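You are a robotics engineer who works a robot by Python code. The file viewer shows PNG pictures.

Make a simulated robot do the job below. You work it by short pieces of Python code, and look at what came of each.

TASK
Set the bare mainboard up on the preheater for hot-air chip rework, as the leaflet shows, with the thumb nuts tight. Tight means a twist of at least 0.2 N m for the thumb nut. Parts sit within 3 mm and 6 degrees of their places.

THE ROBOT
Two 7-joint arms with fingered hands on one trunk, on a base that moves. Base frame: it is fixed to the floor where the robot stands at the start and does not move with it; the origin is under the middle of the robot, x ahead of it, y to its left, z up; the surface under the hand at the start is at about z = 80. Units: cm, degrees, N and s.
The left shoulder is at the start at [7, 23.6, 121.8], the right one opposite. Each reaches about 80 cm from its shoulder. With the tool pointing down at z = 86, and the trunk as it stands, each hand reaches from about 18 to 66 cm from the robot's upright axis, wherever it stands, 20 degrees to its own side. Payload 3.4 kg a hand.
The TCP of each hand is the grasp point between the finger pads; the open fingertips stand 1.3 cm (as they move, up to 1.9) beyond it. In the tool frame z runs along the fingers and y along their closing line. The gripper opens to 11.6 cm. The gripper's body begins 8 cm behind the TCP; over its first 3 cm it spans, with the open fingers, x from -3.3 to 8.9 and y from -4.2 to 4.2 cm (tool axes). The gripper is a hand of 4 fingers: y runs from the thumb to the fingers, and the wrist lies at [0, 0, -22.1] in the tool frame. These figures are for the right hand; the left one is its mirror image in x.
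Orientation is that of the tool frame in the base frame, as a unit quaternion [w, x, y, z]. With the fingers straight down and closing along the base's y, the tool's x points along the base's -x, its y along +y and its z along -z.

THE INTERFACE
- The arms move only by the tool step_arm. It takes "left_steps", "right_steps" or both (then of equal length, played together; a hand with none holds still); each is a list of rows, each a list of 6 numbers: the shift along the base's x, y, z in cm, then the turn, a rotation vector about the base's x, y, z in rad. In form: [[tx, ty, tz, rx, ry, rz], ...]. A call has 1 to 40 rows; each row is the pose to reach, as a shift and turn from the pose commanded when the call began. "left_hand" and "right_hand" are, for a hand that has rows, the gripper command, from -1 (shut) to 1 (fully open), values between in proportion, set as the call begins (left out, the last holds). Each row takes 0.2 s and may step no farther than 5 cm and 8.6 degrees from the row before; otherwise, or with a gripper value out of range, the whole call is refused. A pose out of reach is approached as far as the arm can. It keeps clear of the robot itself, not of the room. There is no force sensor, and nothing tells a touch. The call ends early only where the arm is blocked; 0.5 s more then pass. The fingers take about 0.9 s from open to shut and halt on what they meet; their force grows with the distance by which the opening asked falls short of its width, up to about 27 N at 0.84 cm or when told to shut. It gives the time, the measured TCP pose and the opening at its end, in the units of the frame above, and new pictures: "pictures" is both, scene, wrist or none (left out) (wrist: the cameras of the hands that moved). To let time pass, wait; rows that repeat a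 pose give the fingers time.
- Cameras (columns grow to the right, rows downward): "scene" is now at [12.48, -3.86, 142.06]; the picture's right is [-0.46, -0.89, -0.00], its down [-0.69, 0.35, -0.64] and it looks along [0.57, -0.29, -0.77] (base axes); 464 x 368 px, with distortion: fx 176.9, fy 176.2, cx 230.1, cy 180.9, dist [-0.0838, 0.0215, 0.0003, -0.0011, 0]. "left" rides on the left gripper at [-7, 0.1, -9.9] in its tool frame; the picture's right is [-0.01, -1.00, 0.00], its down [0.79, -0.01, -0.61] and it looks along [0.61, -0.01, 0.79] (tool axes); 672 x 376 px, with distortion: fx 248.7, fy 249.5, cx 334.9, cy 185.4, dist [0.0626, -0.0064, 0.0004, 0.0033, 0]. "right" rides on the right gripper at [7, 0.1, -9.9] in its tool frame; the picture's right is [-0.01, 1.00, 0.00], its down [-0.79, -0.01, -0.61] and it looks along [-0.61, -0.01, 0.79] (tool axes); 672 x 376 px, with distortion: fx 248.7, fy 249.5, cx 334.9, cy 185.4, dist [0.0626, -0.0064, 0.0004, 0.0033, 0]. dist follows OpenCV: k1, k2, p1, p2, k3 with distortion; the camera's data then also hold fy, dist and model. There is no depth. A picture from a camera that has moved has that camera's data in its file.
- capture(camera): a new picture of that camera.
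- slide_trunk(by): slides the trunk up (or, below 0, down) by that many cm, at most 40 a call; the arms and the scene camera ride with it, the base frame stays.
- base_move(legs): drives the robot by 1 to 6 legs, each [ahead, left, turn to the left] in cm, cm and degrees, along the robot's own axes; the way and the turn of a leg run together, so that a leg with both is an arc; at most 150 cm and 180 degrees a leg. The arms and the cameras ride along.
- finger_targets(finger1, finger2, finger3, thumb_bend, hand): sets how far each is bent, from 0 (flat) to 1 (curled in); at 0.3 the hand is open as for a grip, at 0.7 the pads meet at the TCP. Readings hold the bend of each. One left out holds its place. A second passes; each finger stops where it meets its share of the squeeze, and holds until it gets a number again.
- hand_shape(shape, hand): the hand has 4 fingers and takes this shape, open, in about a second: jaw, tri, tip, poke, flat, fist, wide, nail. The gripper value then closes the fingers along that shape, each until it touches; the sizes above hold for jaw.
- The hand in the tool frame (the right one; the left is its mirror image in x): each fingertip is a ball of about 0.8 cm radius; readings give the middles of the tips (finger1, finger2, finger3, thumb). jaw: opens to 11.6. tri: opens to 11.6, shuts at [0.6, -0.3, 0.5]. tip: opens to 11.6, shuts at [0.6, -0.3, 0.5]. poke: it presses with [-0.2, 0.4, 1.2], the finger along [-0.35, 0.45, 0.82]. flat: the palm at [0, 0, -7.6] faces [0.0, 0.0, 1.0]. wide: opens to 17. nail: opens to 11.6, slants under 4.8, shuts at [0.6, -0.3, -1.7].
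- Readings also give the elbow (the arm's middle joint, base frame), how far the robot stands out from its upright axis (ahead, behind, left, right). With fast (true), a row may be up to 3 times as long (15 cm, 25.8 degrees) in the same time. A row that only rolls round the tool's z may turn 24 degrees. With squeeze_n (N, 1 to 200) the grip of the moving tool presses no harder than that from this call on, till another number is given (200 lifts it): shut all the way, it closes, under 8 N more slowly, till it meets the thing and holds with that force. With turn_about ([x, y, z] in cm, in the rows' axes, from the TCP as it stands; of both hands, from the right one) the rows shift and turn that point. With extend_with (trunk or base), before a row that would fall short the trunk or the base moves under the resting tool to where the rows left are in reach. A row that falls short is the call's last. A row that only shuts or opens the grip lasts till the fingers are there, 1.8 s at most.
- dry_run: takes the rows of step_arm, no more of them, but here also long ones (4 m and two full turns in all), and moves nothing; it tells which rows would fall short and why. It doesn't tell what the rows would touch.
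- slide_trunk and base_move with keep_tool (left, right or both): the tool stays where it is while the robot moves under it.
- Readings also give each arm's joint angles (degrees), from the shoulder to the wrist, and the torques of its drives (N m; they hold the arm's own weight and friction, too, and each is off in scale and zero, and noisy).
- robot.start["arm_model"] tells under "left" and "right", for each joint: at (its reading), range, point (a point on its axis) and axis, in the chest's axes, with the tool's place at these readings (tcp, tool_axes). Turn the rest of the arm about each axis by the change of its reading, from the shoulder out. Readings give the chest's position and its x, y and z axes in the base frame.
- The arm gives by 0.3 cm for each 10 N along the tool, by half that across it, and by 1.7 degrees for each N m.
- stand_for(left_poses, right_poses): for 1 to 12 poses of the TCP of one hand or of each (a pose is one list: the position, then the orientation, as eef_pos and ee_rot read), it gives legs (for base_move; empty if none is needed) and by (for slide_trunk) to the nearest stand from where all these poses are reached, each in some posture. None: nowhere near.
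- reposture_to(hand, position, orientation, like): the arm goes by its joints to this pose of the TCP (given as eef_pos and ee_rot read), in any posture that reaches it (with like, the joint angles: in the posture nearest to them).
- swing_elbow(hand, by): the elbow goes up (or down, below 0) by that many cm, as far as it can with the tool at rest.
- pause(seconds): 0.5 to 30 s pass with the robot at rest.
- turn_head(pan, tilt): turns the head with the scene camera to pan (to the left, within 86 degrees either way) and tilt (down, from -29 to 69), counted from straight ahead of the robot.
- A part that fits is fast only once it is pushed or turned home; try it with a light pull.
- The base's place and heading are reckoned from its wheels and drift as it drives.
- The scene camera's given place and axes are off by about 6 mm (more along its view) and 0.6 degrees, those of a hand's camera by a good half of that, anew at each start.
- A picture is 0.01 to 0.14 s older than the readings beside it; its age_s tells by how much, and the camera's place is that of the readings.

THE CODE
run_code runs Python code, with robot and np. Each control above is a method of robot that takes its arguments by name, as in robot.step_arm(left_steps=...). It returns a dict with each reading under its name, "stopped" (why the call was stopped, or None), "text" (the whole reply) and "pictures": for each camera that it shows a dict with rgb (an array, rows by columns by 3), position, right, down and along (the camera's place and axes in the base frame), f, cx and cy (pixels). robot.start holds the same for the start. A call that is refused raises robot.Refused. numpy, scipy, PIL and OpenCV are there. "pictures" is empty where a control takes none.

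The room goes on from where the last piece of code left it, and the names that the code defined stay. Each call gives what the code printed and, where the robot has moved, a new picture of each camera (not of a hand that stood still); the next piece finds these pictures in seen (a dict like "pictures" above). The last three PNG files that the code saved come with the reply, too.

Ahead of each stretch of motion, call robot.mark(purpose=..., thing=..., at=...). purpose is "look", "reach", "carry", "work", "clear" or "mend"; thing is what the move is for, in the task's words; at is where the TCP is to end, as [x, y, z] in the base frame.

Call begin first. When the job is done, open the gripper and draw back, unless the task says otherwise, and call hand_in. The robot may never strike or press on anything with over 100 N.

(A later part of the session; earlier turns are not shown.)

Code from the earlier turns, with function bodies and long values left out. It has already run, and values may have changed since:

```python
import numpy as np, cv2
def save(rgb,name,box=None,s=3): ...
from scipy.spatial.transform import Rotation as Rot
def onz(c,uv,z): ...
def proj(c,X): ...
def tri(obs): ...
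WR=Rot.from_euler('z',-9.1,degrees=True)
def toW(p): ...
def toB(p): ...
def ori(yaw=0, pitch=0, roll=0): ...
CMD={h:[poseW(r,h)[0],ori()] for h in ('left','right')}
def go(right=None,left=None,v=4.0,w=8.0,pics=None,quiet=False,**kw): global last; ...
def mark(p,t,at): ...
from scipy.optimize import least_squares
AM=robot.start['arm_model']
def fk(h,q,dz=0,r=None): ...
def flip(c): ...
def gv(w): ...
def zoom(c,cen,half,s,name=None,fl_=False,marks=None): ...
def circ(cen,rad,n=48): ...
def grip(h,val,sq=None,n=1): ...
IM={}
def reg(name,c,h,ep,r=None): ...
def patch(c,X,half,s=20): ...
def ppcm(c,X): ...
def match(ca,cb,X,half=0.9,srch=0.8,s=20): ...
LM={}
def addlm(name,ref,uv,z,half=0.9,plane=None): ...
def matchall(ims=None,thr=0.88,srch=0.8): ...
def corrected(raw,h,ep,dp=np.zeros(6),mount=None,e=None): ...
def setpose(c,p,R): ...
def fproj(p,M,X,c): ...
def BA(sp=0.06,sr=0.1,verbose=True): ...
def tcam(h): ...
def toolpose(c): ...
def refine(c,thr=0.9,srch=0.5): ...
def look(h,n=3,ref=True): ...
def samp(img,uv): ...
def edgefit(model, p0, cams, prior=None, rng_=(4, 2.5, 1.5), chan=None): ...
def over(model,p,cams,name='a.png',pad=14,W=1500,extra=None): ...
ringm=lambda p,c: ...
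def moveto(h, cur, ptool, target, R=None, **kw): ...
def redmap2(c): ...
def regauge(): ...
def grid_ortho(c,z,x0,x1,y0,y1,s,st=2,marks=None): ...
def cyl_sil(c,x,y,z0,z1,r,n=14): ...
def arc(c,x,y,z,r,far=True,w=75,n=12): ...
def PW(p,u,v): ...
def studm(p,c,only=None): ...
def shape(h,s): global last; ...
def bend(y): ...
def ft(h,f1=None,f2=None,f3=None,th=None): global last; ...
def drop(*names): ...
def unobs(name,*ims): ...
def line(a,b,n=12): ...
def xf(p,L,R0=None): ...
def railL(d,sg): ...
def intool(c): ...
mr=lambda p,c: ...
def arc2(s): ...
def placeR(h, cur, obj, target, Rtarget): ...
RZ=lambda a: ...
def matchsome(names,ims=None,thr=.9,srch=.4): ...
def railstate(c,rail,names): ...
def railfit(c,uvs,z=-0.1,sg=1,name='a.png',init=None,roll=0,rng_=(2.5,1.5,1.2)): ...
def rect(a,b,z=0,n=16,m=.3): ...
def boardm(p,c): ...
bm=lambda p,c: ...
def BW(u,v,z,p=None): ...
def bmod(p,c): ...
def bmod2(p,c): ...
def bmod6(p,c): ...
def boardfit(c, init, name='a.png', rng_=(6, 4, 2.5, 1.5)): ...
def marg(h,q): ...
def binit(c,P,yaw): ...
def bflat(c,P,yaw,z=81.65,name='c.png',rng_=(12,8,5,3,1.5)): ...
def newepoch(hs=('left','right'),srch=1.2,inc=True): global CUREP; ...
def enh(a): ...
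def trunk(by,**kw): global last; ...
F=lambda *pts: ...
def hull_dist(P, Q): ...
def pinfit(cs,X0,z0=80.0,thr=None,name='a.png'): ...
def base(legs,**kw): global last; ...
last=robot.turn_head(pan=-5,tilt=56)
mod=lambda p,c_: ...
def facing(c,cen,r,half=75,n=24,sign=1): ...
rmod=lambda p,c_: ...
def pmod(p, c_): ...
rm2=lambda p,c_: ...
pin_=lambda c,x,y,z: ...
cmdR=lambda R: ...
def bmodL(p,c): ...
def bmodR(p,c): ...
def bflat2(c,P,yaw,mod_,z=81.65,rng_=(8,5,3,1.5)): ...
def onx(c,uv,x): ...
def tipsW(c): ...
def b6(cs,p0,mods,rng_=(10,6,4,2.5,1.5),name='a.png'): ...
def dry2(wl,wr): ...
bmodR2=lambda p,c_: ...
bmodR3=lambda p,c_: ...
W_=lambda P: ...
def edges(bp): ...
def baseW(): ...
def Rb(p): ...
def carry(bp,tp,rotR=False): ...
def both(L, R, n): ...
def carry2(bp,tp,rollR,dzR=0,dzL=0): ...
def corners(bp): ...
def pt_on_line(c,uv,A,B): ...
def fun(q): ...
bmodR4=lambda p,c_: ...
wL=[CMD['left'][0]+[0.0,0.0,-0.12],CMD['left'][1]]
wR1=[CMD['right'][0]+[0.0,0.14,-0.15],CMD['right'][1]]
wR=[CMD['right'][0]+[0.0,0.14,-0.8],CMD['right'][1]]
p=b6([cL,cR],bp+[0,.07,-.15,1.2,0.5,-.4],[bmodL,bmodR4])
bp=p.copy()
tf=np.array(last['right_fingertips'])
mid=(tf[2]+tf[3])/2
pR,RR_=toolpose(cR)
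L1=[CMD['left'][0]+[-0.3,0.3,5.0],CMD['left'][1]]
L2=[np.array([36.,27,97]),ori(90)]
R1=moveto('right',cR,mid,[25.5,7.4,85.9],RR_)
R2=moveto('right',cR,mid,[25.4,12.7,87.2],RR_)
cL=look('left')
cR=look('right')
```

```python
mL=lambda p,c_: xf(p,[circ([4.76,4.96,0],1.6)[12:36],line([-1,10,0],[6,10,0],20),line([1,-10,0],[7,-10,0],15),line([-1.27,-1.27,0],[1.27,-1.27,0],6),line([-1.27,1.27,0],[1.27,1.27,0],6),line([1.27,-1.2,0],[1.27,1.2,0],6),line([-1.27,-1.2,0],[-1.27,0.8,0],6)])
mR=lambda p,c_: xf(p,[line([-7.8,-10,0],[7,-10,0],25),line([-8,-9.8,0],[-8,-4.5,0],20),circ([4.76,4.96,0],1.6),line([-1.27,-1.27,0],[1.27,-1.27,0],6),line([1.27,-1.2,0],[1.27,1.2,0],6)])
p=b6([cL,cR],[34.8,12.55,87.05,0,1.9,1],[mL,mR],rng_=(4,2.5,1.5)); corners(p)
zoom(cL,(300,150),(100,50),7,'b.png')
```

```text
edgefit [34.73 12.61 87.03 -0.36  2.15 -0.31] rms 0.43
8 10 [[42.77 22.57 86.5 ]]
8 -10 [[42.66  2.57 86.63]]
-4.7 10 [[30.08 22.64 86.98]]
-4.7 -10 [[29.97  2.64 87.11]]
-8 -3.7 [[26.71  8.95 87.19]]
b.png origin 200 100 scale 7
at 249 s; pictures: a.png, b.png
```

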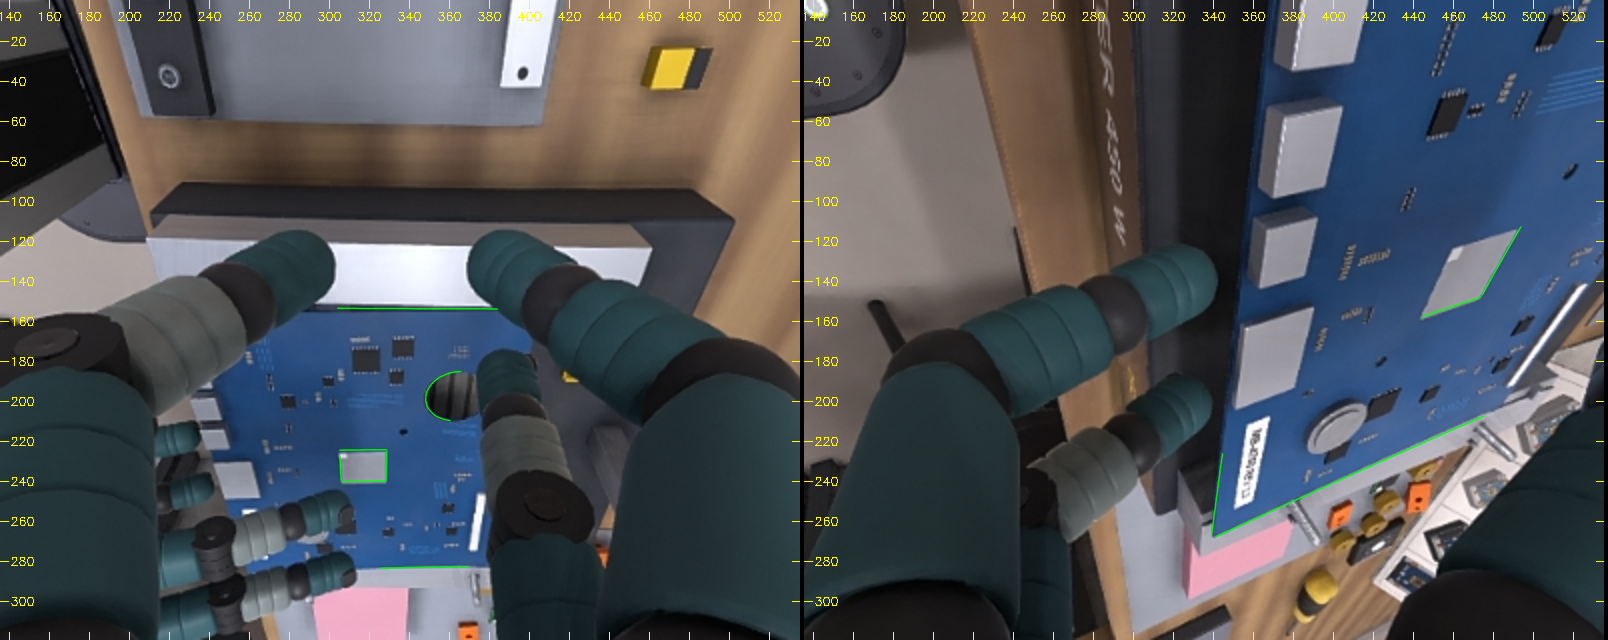

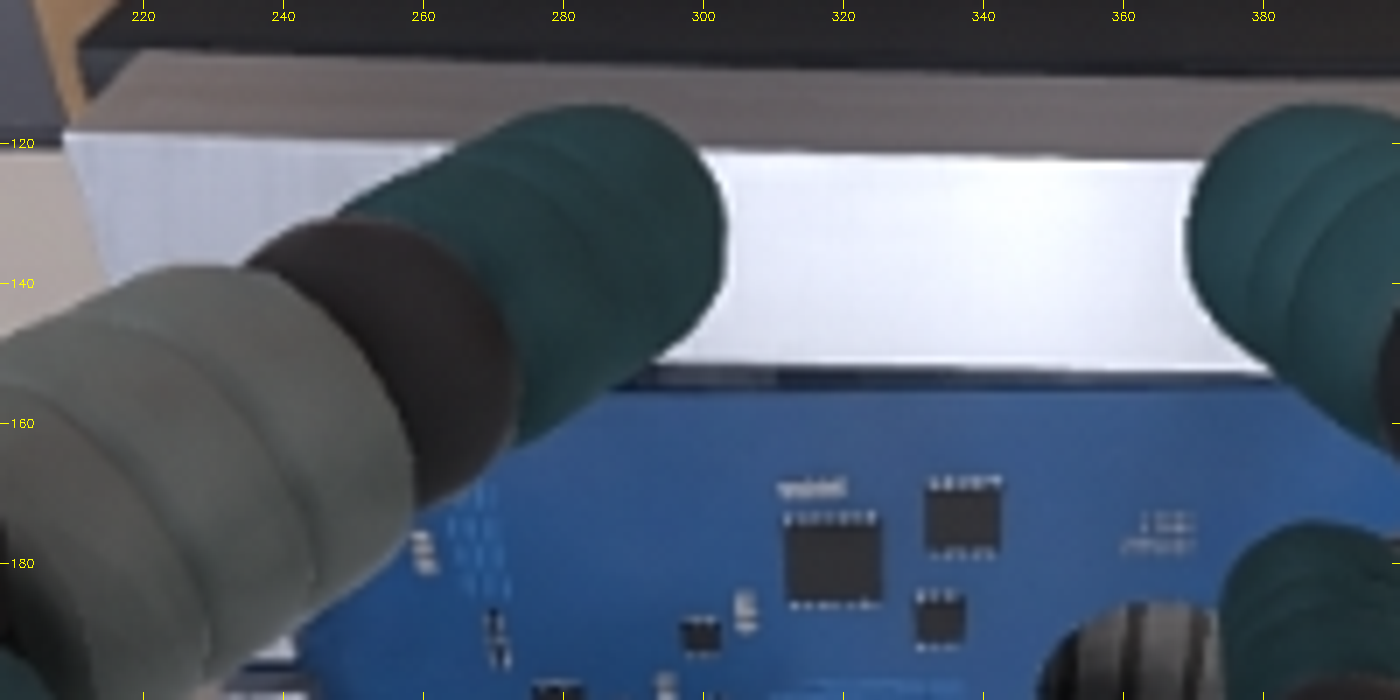

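```python
bp=p.copy()
w1=[CMD['right'][0]+[0.5,0,0.0],RZ(-1)*CMD['right'][1]]; w2=[CMD['right'][0]+[2.45,0.1,-0.15],RZ(-1)*CMD['right'][1]]
mark('carry','mainboard',w2[0])
go(right=[(*w1,0.5),(*w2,0.35)])
cL=look('left'); cR=look('right'); print(tipsW(cR))
p=b6([cL,cR],[36.55,12.65,86.85,0,0.5,.3],[mL,mR],rng_=(6,4,2.5,1.5)); corners(p)
zoom(cR,(400,240),(110,60),6,'c.png'); save(flip(cR),'b.png',None,2.2)
```

```text
right pos [27.71 13.13 87.24] err [-0.3  -0.34  0.14] rot err [0.34 0.2  0.51] w 8.09 bend [0.01, 0.0, 0.72, 0.68] J [36.5, 29.0, -99.8, 120.4, 8.6, -99.6, 98.8]
L_116 tcp [36.11 27.02 96.47] -cmd [ 0.11  0.02 -0.53] [-0.27 -0.23  0.99] fit (4, 0.16, array([-0.04,  0.02, -0.  ,  0.02,  0.03, -0.01]))
R_117 tcp [28.1  12.9  87.34] -cmd [ 0.08 -0.56  0.24] [0.48 0.34 1.26] fit None
[[36.06 15.41 91.91]
 [36.02 11.61 92.55]
 [27.69 10.97 87.25]
 [27.66 14.76 87.06]]
edgefit [36.61 12.78 86.94 -0.17  0.03  0.18] rms 0.31
8 10 [[44.58 22.8  86.75]]
8 -10 [[44.65  2.8  86.81]]
-4.7 10 [[31.88 22.76 86.75]]
-4.7 -10 [[31.95  2.76 86.81]]
-8 -3.7 [[28.63  9.05 86.8 ]]
c.png origin 290 180 scale 6
at 252 s; pictures: scene, right, a.png, c.png, b.png
```

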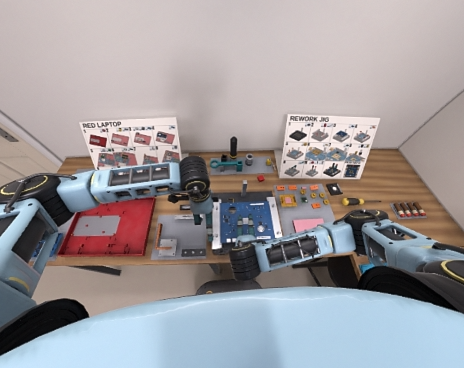

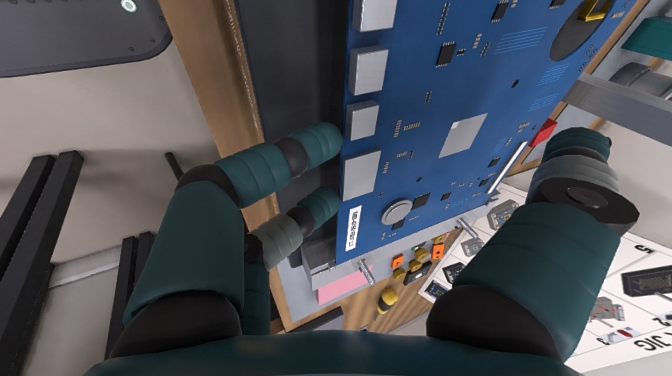

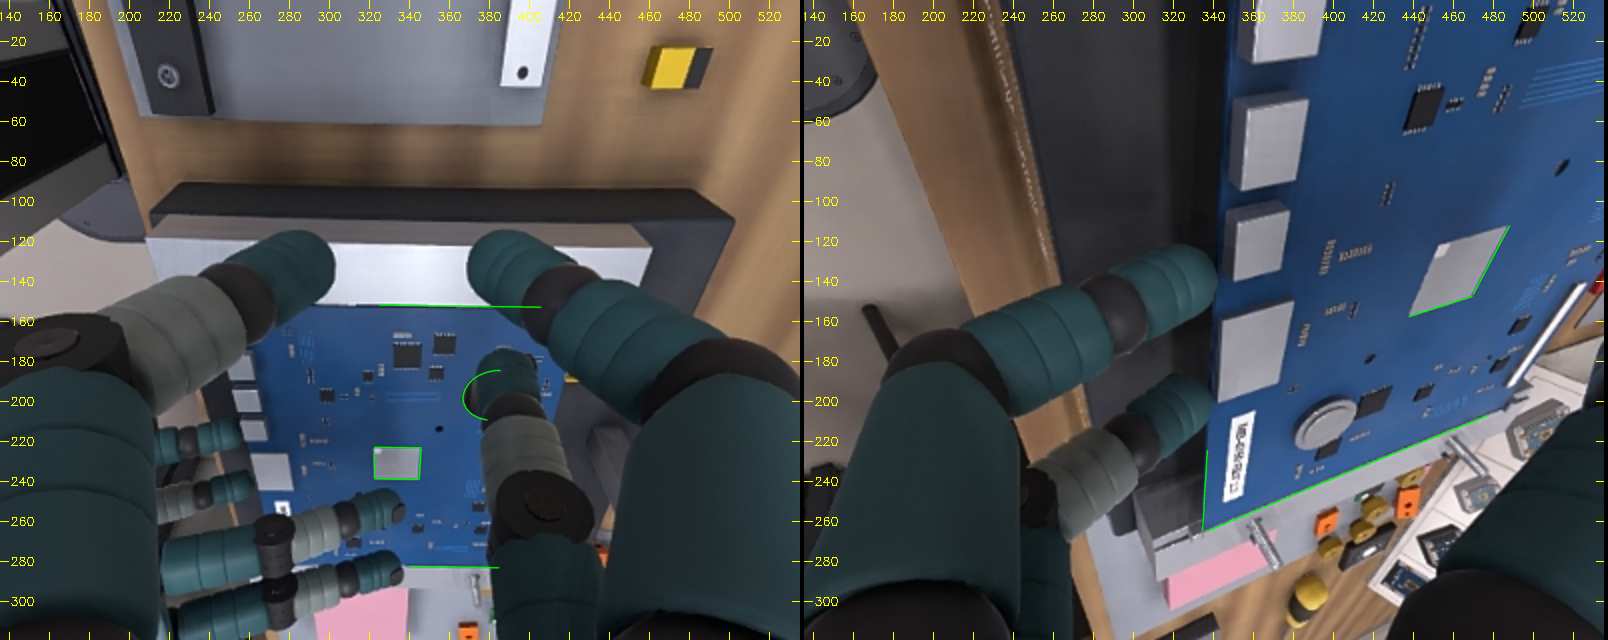

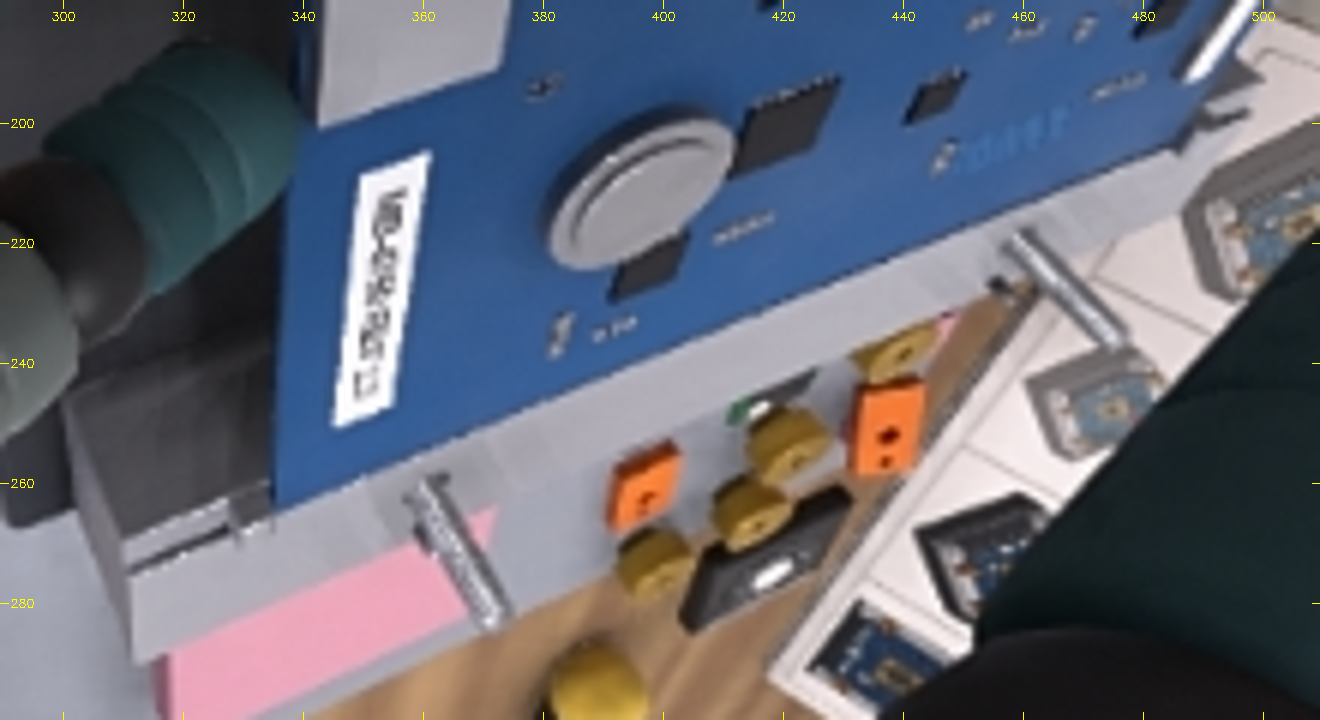

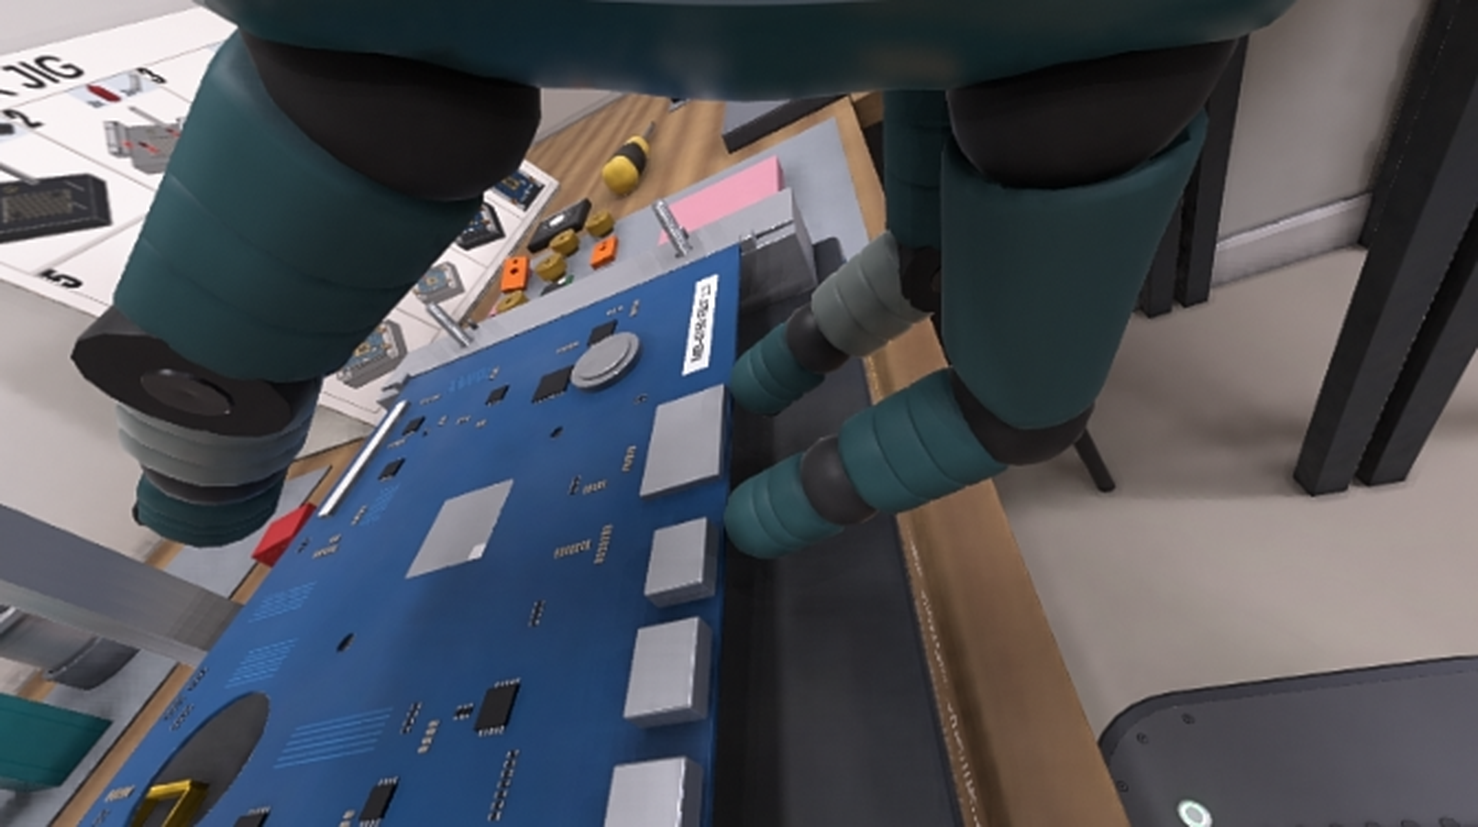

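```python
cL=look('left',6); zoom(cL,(335,155),(60,25),12,'a.png'); zoom(cL,(360,280),(50,22),12,'b.png')
for y,z in ((22.77,86.84),(22.69,86.8),(22.85,87.0),(22.85,86.84)): print(y,z,proj(cL,np.array([[34,y,z],[38,y+.025,z]])))
```

```text
L_118 tcp [36.11 27.02 96.47] -cmd [ 0.11  0.02 -0.53] [-0.27 -0.23  0.99] fit (4, 0.16, array([-0.04,  0.02, -0.  ,  0.02,  0.03, -0.01]))
a.png origin 275 130 scale 12
b.png origin 310 258 scale 12
22.77 86.84 [[306.28 150.92]
 [352.52 151.58]]
22.69 86.8 [[306.37 151.5 ]
 [352.42 152.15]]
22.85 87.0 [[306.08 151.05]
 [352.69 151.71]]
22.85 86.84 [[306.24 150.11]
 [352.58 150.77]]
at 252 s; pictures: a.png, b.png
```

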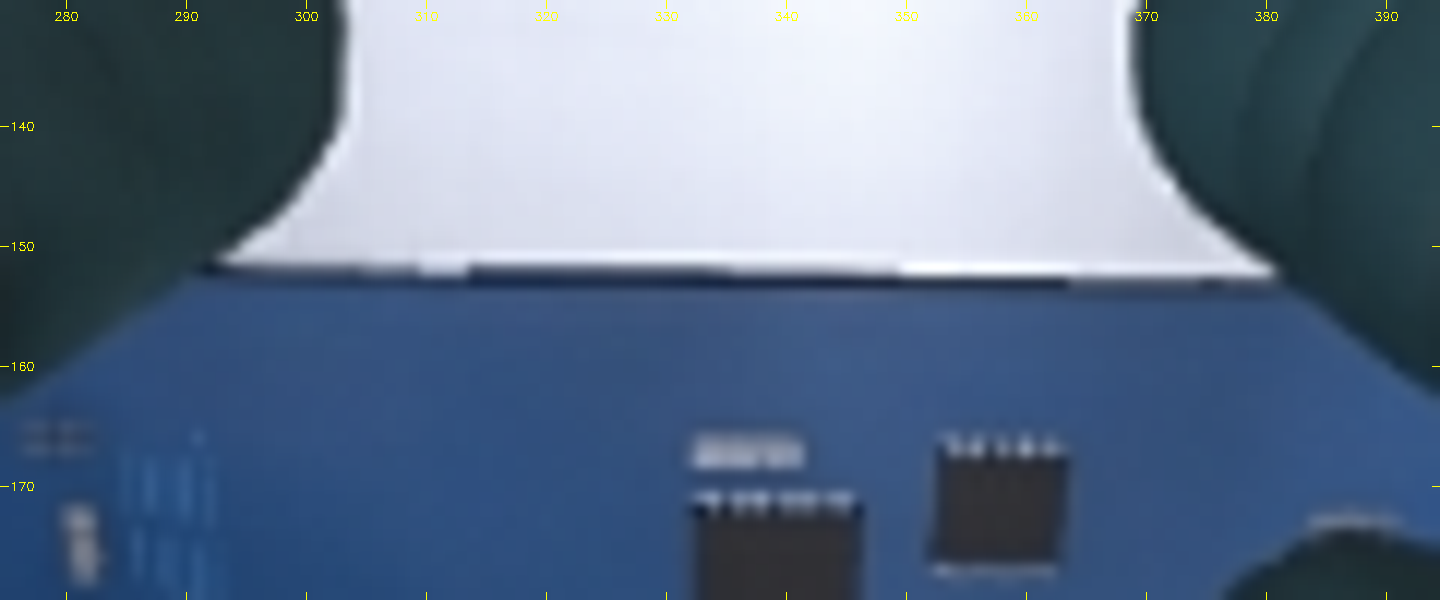

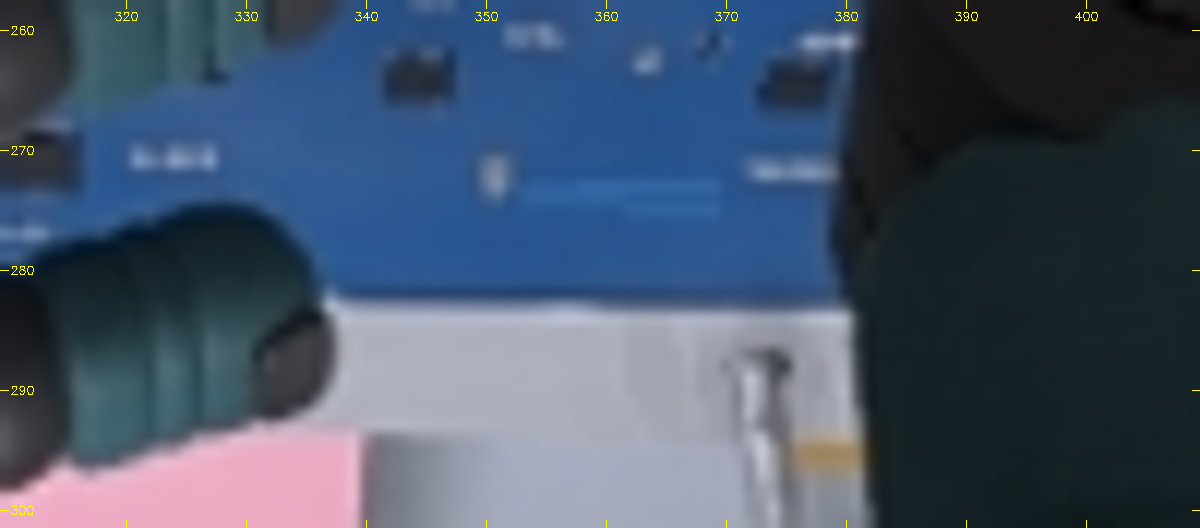

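```python
print(baseW()); print(list(LM.keys()))
print(robot.start['arm_model']['right'])
```

```text
(array([-0.66, 19.35]), np.float64(3.301990264995241))
['gBL', 'gBR', 'gFL', 'gFR', 'ringB', 'ringF', 'railnL', 'railnR', 'railfL', 'railfR', 'n1', 'n2', 'n3', 'n4', 'c4', 'c3', 'fan', 'chipmark', 'b0', 'b1', 'b2', 'b3', 'b4', 'b5', 'bBL', 'bFR', 'pad', 'label', 'coin', 'bc1', 'bc2', 'bc3', 'matBR', 'matFR', 'bmFL', 'bmFR', 'bmBL', 'matBL', 'lmBR', 'brk', 'spk1', 'spk2', 'sock', 'shield', 'noz', 'sleeve', 'scr1', 'scr2', 'scr3', 'lmFR', 'lmBL', 'hs1', 'hs2', 'tring', 'collar', 'fLend', 'nLend', 'sock2', 'sleeve2', 'yb', 'gL0', 'gR0', 'gL1', 'gR1', 'gL2', 'gR2', 'gL3', 'gR3', 'gL4', 'gR4', 'gL5', 'gR5', 'gL6', 'gR6', 'gL7', 'gR7', 'gL8', 'gR8', 'gL9', 'gR9', 'gL10', 'gR10', 'gL11', 'gR11', 'gL12', 'gR12', 'brk2']
{'at': [6.81, 105.4, 5.95, 129.64, -70.08, 89.9, 129.49], 'range': [[-66.0, 170.0], [-23.0, 147.0], [-147.0, 147.0], [2.0, 144.0], [-164.0, 164.0], [-115.0, 115.0], [-172.0, 172.0]], 'point': [[6.72, -16.76, 0.05], [6.72, -23.45, 0.06], [6.46, -31.36, 2.23], [8.64, -49.73, 7.93], [17.85, -45.63, 8.91], [33.77, -32.49, 8.91], [33.79, -32.5, 3.41]], 'axis': [[0.0, -1.0, 0.0013], [-0.9927, -0.0002, -0.1208], [-0.0321, -0.9638, 0.2649], [-0.2188, 0.2653, 0.939], [0.7715, 0.6363, 0.0], [-0.6363, 0.7715, -0.0034], [0.0036, -0.0015, -1.0]], 'slides': [False, False, False, False, False, False, False], 'tcp': [33.85, -32.53, -13.23], 'tool_axes': [[-1.0, -0.0004, -0.0036], [-0.0004, 1.0, -0.0015], [0.0036, -0.0015, -1.0]]}
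at 252 s; pictures: none, as the robot has not moved
```

```python
def chestsim(bx,by,hd,dz):
    r=dict(last); C=RZ(hd).as_matrix(); o=np.array([bx,by,122.57+dz])+C@np.array([0.3,-0.35,0])
    r['chest axes']=(WR.as_matrix()@C).T; r['chest position']=toB(o); return r
def ikb(h,p,R,q0,r,wq=0.002):
    rg=np.array(AM[h]['range']); q0=np.clip(q0,rg[:,0]+1e-3,rg[:,1]-1e-3)
    def f(q):
        a,B,_=fk(h,q,0,r); return np.r_[a-p,20*(Rot.from_matrix(B)*R.inv()).as_rotvec(),wq*(q-q0)]
    s=least_squares(f,q0,bounds=(rg[:,0],rg[:,1])); return s.x,np.linalg.norm(s.fun[:6])
q0=np.array(last['right_joint angles']); print(q0, toW(last['chest position']))
T={'FL':(31,23.85,88.5),'BL':(42,23.9,88.5),'FR':(31.2,1.5,88.5),'BR':(42.2,1.5,88.5),'c1':(54,-6,81.5),'c3':(54,-22,81),'c4':(45,-20.5,81),'n1':(46.3,-25.3,81)}
for B_ in [(1.7,8.5,0,0),(1.7,11,0,0),(1.7,11,0,9.5),(1.7,11,3.3,0)]:
    r=chestsim(*B_); print(B_)
    for k,v in T.items():
        q,e=ikb('right',np.array(v),ori(-45),np.array([45,45,-90,90,-20,-80,40.]),r); print('  ',k,q.round(0),round(e,2))
```

```text
[ 36.5  29.  -99.8 120.4   8.6 -99.6  98.8] [ -0.61  19.98 132.07]
(1.7, 8.5, 0, 0)
   FL [  34.  -17.  -69.   85.   28. -111.   33.] 0.0
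   BL [  47.  -22.  -60.   60.   32. -101.   20.] 0.0
   FR [  39.   32.  -70.  128.   50. -106.   37.] 0.0
   BR [  45.   26.  -63.  106.   53. -103.   21.] 0.0
   c1 [ 48.  23. -58.  72.  50. -89.  -6.] 0.0
   c3 [ 46.  42. -56.  73.  59. -83. -21.] 0.0
   c4 [ 44.  59. -67. 100.  64. -76.  -5.] 0.0
   n1 [ 43.  61. -65.  94.  67. -75. -14.] 0.0
(1.7, 11, 0, 0)
   FL [  34.  -12.  -69.   91.   30. -112.   34.] 0.0
   BL [  46.  -16.  -61.   68.   34. -103.   21.] 0.0
   FR [  41.   39.  -71.  131.   52. -102.   36.] 0.0
   BR [  46.   31.  -63.  109.   55. -101.   20.] 0.0
   c1 [ 48.  26. -58.  74.  52. -88.  -7.] 0.0
   c3 [ 45.  44. -55.  72.  61. -82. -25.] 0.0
   c4 [ 44.  62. -67.  99.  66. -75.  -9.] 0.0
   n1 [ 43.  64. -65.  92.  69. -73. -18.] 0.0
(1.7, 11, 0, 9.5)
   FL [ 30. -10. -74.  80.  26. -97.  31.] 0.0
   BL [ 41. -18. -65.  54.  30. -89.  16.] 0.0
   FR [ 35.  38. -79. 119.  42. -89.  32.] 0.0
   BR [ 40.  30. -69.  98.  47. -88.  16.] 0.0
   c1 [ 43.  18. -59.  55.  47. -75. -15.] 0.0
   c3 [ 41.  32. -53.  51.  55. -70. -33.] 0.0
   c4 [ 36.  52. -69.  83.  60. -65. -13.] 0.0
   n1 [ 35.  52. -64.  76.  63. -64. -23.] 0.0
(1.7, 11, 3.3, 0)
   FL [  34.   -9.  -68.   94.   31. -113.   37.] 0.0
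   BL [  46.  -11.  -61.   73.   35. -105.   23.] 0.0
   FR [  41.   43.  -71.  134.   53. -100.   39.] 0.0
   BR [  45.   36.  -63.  112.   57. -100.   23.] 0.0
   c1 [ 46.  32. -58.  79.  54. -87.  -5.] 0.0
   c3 [ 43.  50. -55.  76.  64. -80. -22.] 0.0
   c4 [ 44.  68. -70. 102.  68. -71.  -7.] 0.0
   n1 [ 43.  70. -68.  95.  72. -69. -16.] 0.0
at 252 s; pictures: none, as the robot has not moved
```

```python
drop(*[n for n in LM if n[:2] in('gL','gR','gB','gF')])
R1=[CMD['right'][0]+[-1.2,0,1.5],CMD['right'][1]]; R2=[np.array([29.,8,95]),ori(-90,0,0)]; R3=[np.array([40.,1,97]),ori(-90)]
from scipy.spatial.transform import Slerp
R2[1]=Slerp([0,1],Rot.concatenate([R1[1],R3[1]]))(0.6)
L0=CMD['left']; L3=[np.array([34.,54,100]),ori(90)]; Li=lambda t:[L0[0]+(L3[0]-L0[0])*t,ori(90)]
dry2([Li(.1),Li(.55),L3],[R1,R2,R3])
mark('clear','mainboard',R3[0])
go(**both([Li(.1),Li(.55),L3],[R1,R2,R3],[1,3,4]),left_hand=1.0)
mark('reach','clamp',[42.4,-7.4,97])
base([1.9,-8.4,0]); shape('right','nail')
cL,cR=newepoch()
save(flip(cR),'b.png',None,2.2);save(flip(cL),'c.png',None,2.2); print(baseW())
```

```text
every row is in reach
left fingertips at the last pose, as now bent (base frame): [[60.6, 39.0, 98.9], [52.8, 36.4, 100.5], [65.1, 34.5, 98.0], [65.0, 38.3, 98.9]]
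right fingertips at the last pose, as now bent (base frame): [[69.0, -16.2, 98.2], [68.6, -20.0, 98.3], [58.9, -18.5, 96.9], [59.6, -14.7, 97.4]]
right pos [39.67  1.07 97.5 ] err [-0.33  0.07  0.5 ] rot err [0.4  0.11 0.02] w 8.1 bend [0.01, 0.0, 0.72, 0.68] J [50.8, 56.7, -69.4, 117.5, 65.9, -87.6, 59.7]
left pos [33.81 54.24 99.63] err [-0.19  0.24 -0.37] rot err [-0.3  -0.35 -0.14] w 11.61 bend [0.3, 0.3, 0.3, 0.3] J [67.1, 84.0, -86.8, 124.9, -103.4, 74.9, 40.2]
None [22.64  8.92 -6.7 ] [23.67  0.52 -6.8 ] W [ 1.46 12.05  0.  ] 2.3
left pos [35.92 46.12 99.52] err [-0.49  0.31 -0.48] rot err [-0.55 -0.29  0.44] w 11.61 bend [0.3, 0.3, 0.3, 0.3] J [67.0, 83.9, -86.7, 124.9, -103.4, 74.9, 40.4]
right pos [42.13 -6.99 97.59] err [-0.19  0.22  0.59] rot err [0.4  0.11 0.44] w 8.1 bend [0.01, 0.0, 0.72, 0.68] J [50.8, 56.7, -69.4, 117.5, 65.9, -87.6, 59.7]
[[1.87, 6.75, 0.38], [-1.89, 6.76, 0.41], [-1.85, -6.42, 0.53], [1.9, -6.59, 0.49]] 11.5
L_119 tcp [35.95 45.75 99.6 ] -cmd [-0.46 -0.05 -0.4 ] [-0.27 -0.24  1.32] fit None
R_120 tcp [42.76 -7.25 97.53] -cmd [ 0.45 -0.04  0.53] [0.26 0.15 1.3 ] fit None
[ 0.57 -0.13 -0.01  0.01  0.    1.04] [('L_119', 10, np.float64(0.29)), ('R_120', 7, np.float64(0.19))]
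[ 0.57 -0.13 -0.    0.01  0.    1.04] [('L_119', 11, np.float64(0.29)), ('R_120', 7, np.float64(0.23))]
(array([ 1.82, 11.22]), np.float64(3.3382791508316063))
at 257 s; pictures: scene, right, left, b.png, c.png
```

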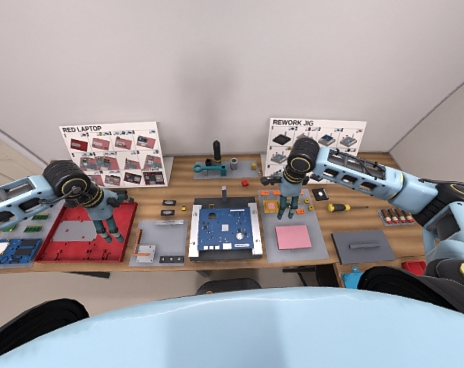

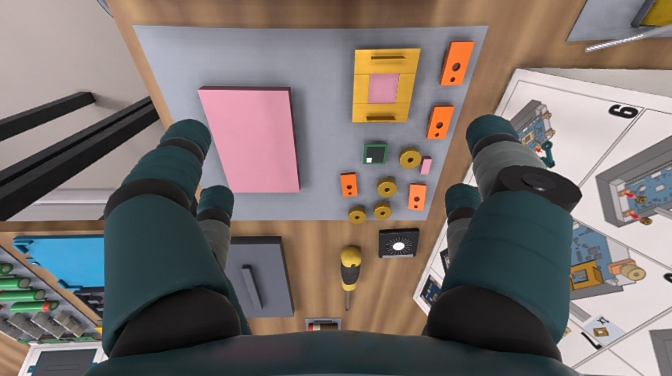

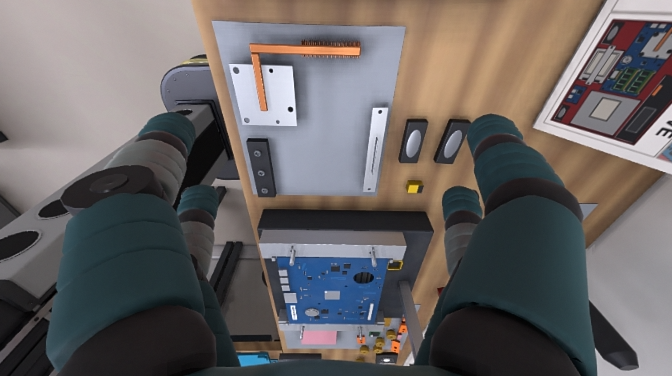

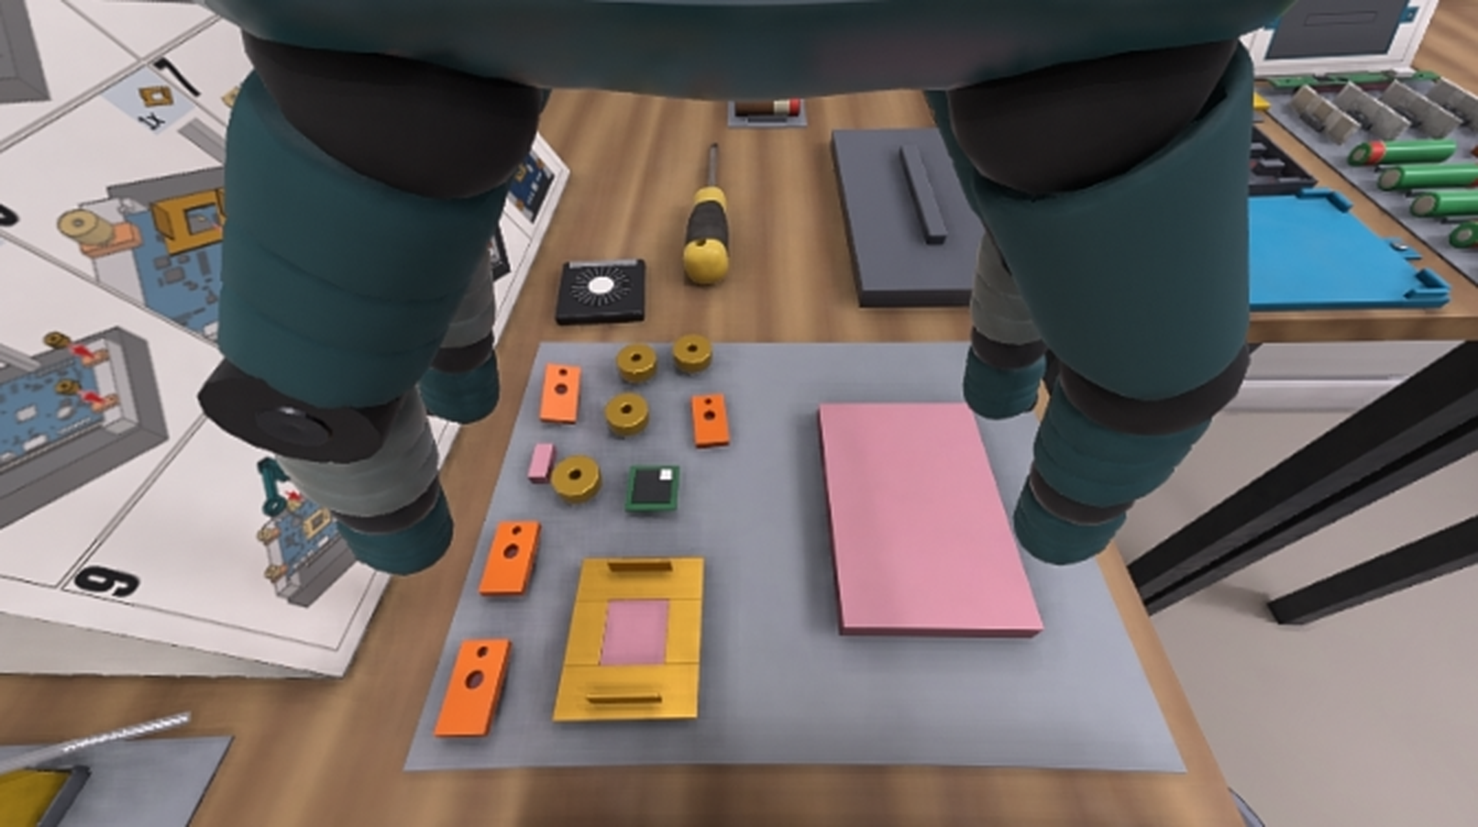

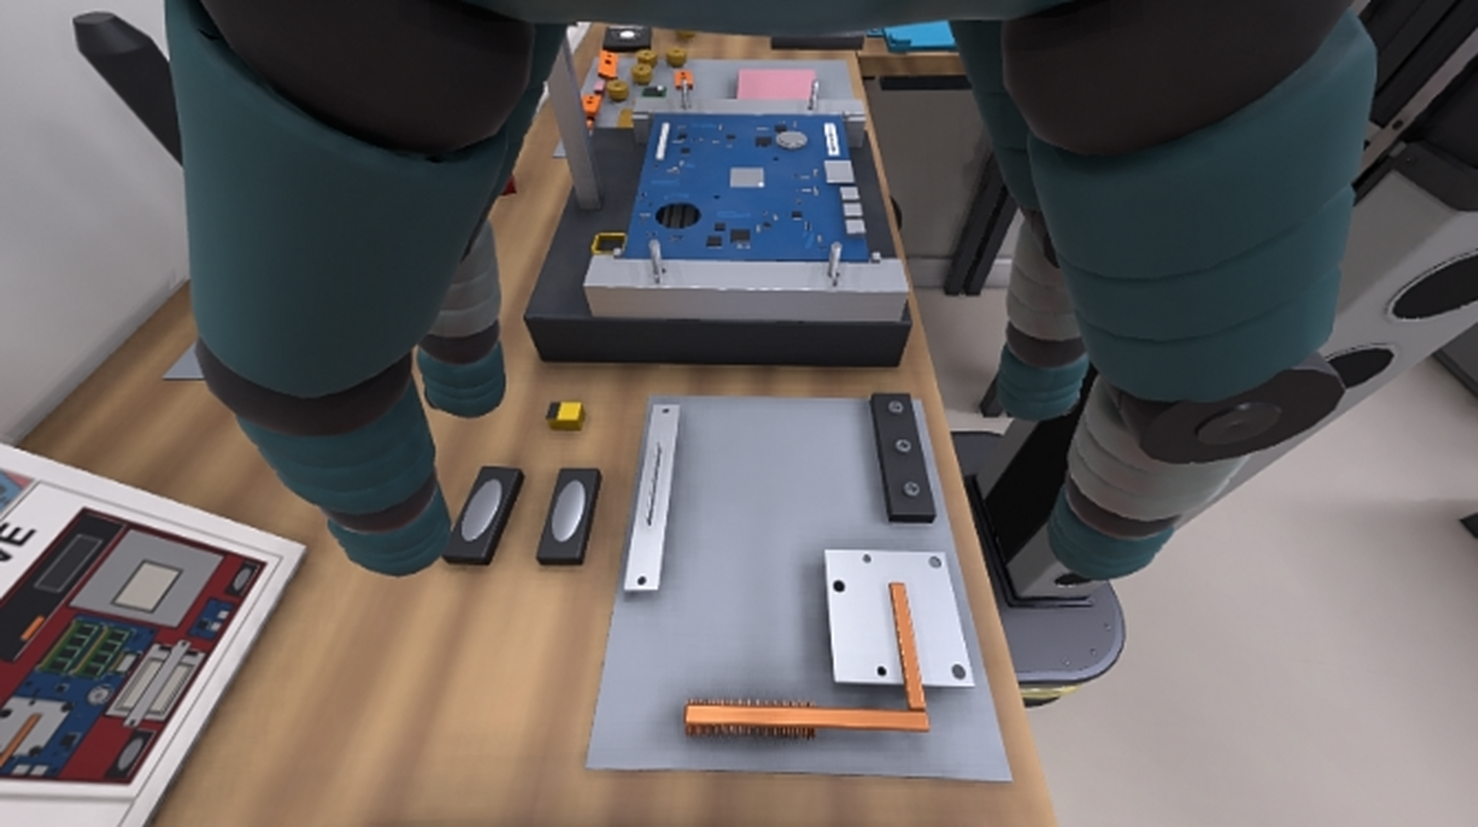

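```python
cR0=cR
for nm,pts in dict(c1=[(435,735),(487,735),(510,640),(462,640)],c2=[(480,594),(526,594),(540,522),(497,522)],c3=[(540,421),(575,421),(580,366),(547,365)],c4=[(695,444),(729,444),(722,395),(692,395)]).items():
    X=onz(cR,F(*pts),81.3 if nm!='c4' else 80.7); print(nm,X.mean(0),X[:,:2].ravel())
print(onz(cR,F((343,676),(555,175)),80.3))
mark('reach','clamp',[53,-6,87])
go(right=[([52,-6,89],ori(-90))],right_hand=gv(3.2)); print(last['right_fingertips'],last['right_gripper_width'],last['right_bend'])
cR=look('right'); save(flip(cR),'b.png',None,2.2)
```

```text
c1 [54.23 -5.6  81.3 ] [55.2  -3.81 53.13 -3.77 53.24 -7.4  55.35 -7.42]
c2 [ 54.26 -11.31  81.3 ] [ 55.2   -9.47  53.07  -9.45  53.3  -13.15  55.47 -13.16]
c3 [ 54.05 -21.83  81.3 ] [ 54.79 -19.63  52.76 -19.64  53.27 -23.99  55.35 -24.05]
c4 [ 44.91 -20.32  80.7 ] [ 45.68 -18.46  43.68 -18.47  44.2  -22.18  46.09 -22.17]
[[ 60.47  -6.28  80.3 ]
 [ 59.96 -47.91  80.3 ]]
right pos [51.84 -6.22 89.68] err [-0.16 -0.22  0.68] rot err [0.22 0.26 0.43] w 3.91 bend [0.61, 0.61, 0.6, 0.48] J [51.6, 38.6, -71.6, 83.3, 62.0, -79.7, 44.5]
[[1.88, 2.5, -1.71], [-1.95, 2.52, -1.59], [-1.95, -2.68, -1.62], [1.88, -2.6, -1.63]] 3.91 [0.61, 0.61, 0.6, 0.48]
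R_121 tcp [52.38 -6.11 89.59] -cmd [ 0.38 -0.11  0.59] [0.27 0.24 1.41] fit (5, 0.17, array([ 0.07, -0.04,  0.03, -0.05, -0.05,  0.06]))
at 259 s; pictures: scene, right, b.png
```

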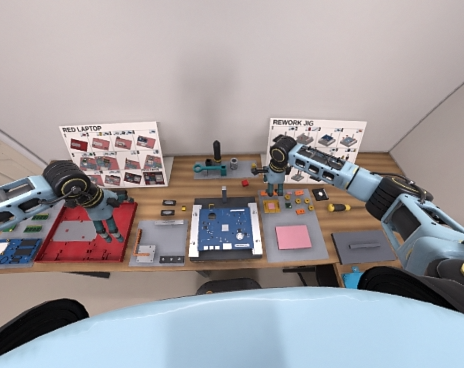

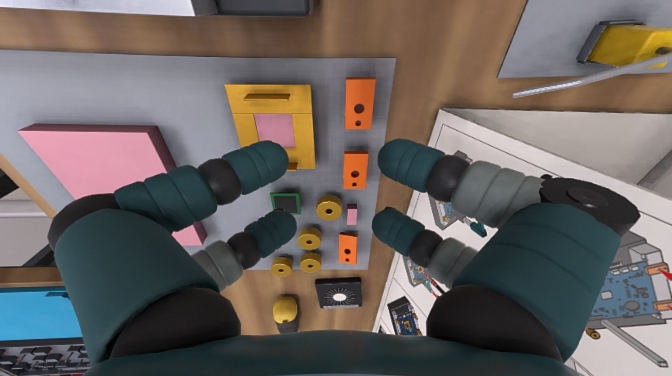

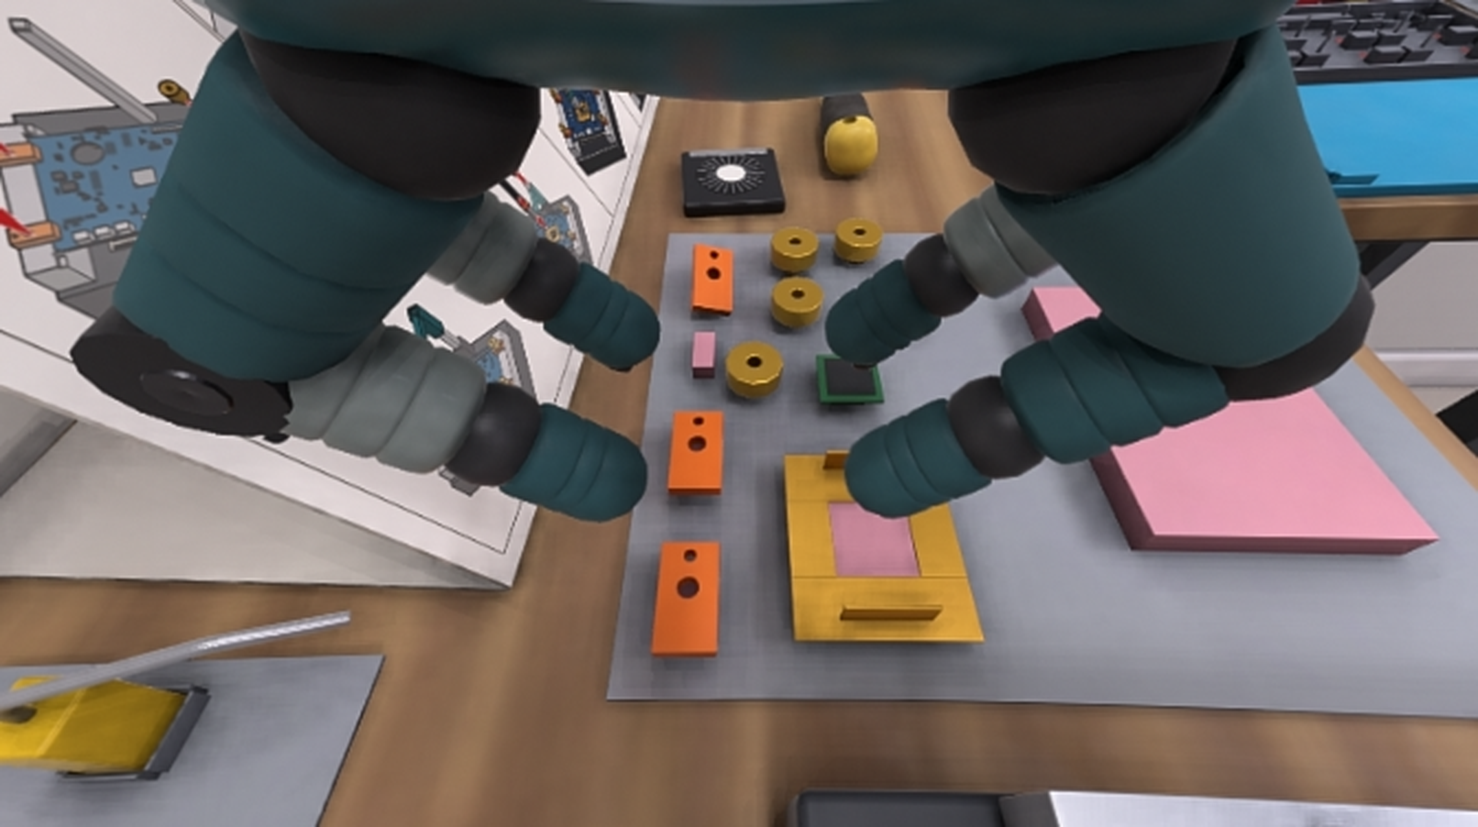

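```python
print('wire tip',tri([(cR0,F((188,717))),(cR,F((350,617)))]))
print('leaf corner',tri([(cR0,F((343,676))),(cR,F((512,587)))]))
cc=intool(IM['L_113']); print('jaw knuckle b.61',onx(cc,F((1135,445)),-3.2), 'edge',onx(cc,F((1222,410),(1270,250),(1330,70)),-2.5),'thumb',onx(cc,F((290,380),(200,30)),-1.9))
cc=intool(cR); print('nail knuckle',onx(cc,F((185,388)),3.2),onx(cc,F((72,350)),2.5))
def clampm(p,c_,d): 
    L,W,ub,rb_,us,rs=d   # clamp frame: origin big hole, +y toward the long end, top face
    return xf(p,[line([-W/2,-ub,0],[-W/2,L-ub,0],14),line([W/2,-ub,0],[W/2,L-ub,0],14),line([-W/2,-ub,0],[W/2,-ub,0],8),line([-W/2,L-ub,0],[W/2,L-ub,0],8),circ([0,0,0],rb_,16),circ([0,-us,0],rs,12)])
for nm,a,b in (('c1 big',(474,679),(688,587)),('c1 small',(482,651),(690,555)),('c2 big',(511,551),(697,443)),('c2 small',(516,530),(698,421)),('c3 big',(561,389),(713,273)),('c3 small',(562,372),(714,255))):
    print(nm,tri([(cR0,F(a)),(cR,F(b))]))
zoom(cR,(358,130),(40,65),9,'a.png'); zoom(cR,(330,240),(60,40),10,'b.png')
```

```text
wire tip (array([63.55, -4.37, 83.08]), [0.03, 0.03])
leaf corner (array([60.49, -6.25, 80.21]), [0.05, 0.05])
jaw knuckle b.61 [[-3.2   3.94 -4.43]] edge [[-2.5   5.34 -4.14]
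 [-2.5   4.26 -6.29]
 [-2.5   3.59 -7.63]] thumb [[-1.9  -5.83 -3.87]
 [-1.9  -4.01 -7.61]]
nail knuckle [[ 3.2   5.43 -5.52]] [[ 2.5   7.04 -5.33]]
c1 big (array([54.16, -5.73, 81.6 ]), [0.04, 0.04])
c1 small (array([54.18, -6.84, 81.59]), [0.04, 0.04])
c2 big (array([ 54.21, -11.46,  81.56]), [0.02, 0.02])
c2 small (array([ 54.25, -12.55,  81.57]), [0.04, 0.04])
c3 big (array([ 53.99, -21.91,  81.51]), [0.0, 0.0])
c3 small (array([ 53.98, -22.88,  81.92]), [0.04, 0.04])
a.png origin 318 65 scale 9
b.png origin 270 200 scale 10
at 259 s; pictures: a.png, b.png
```

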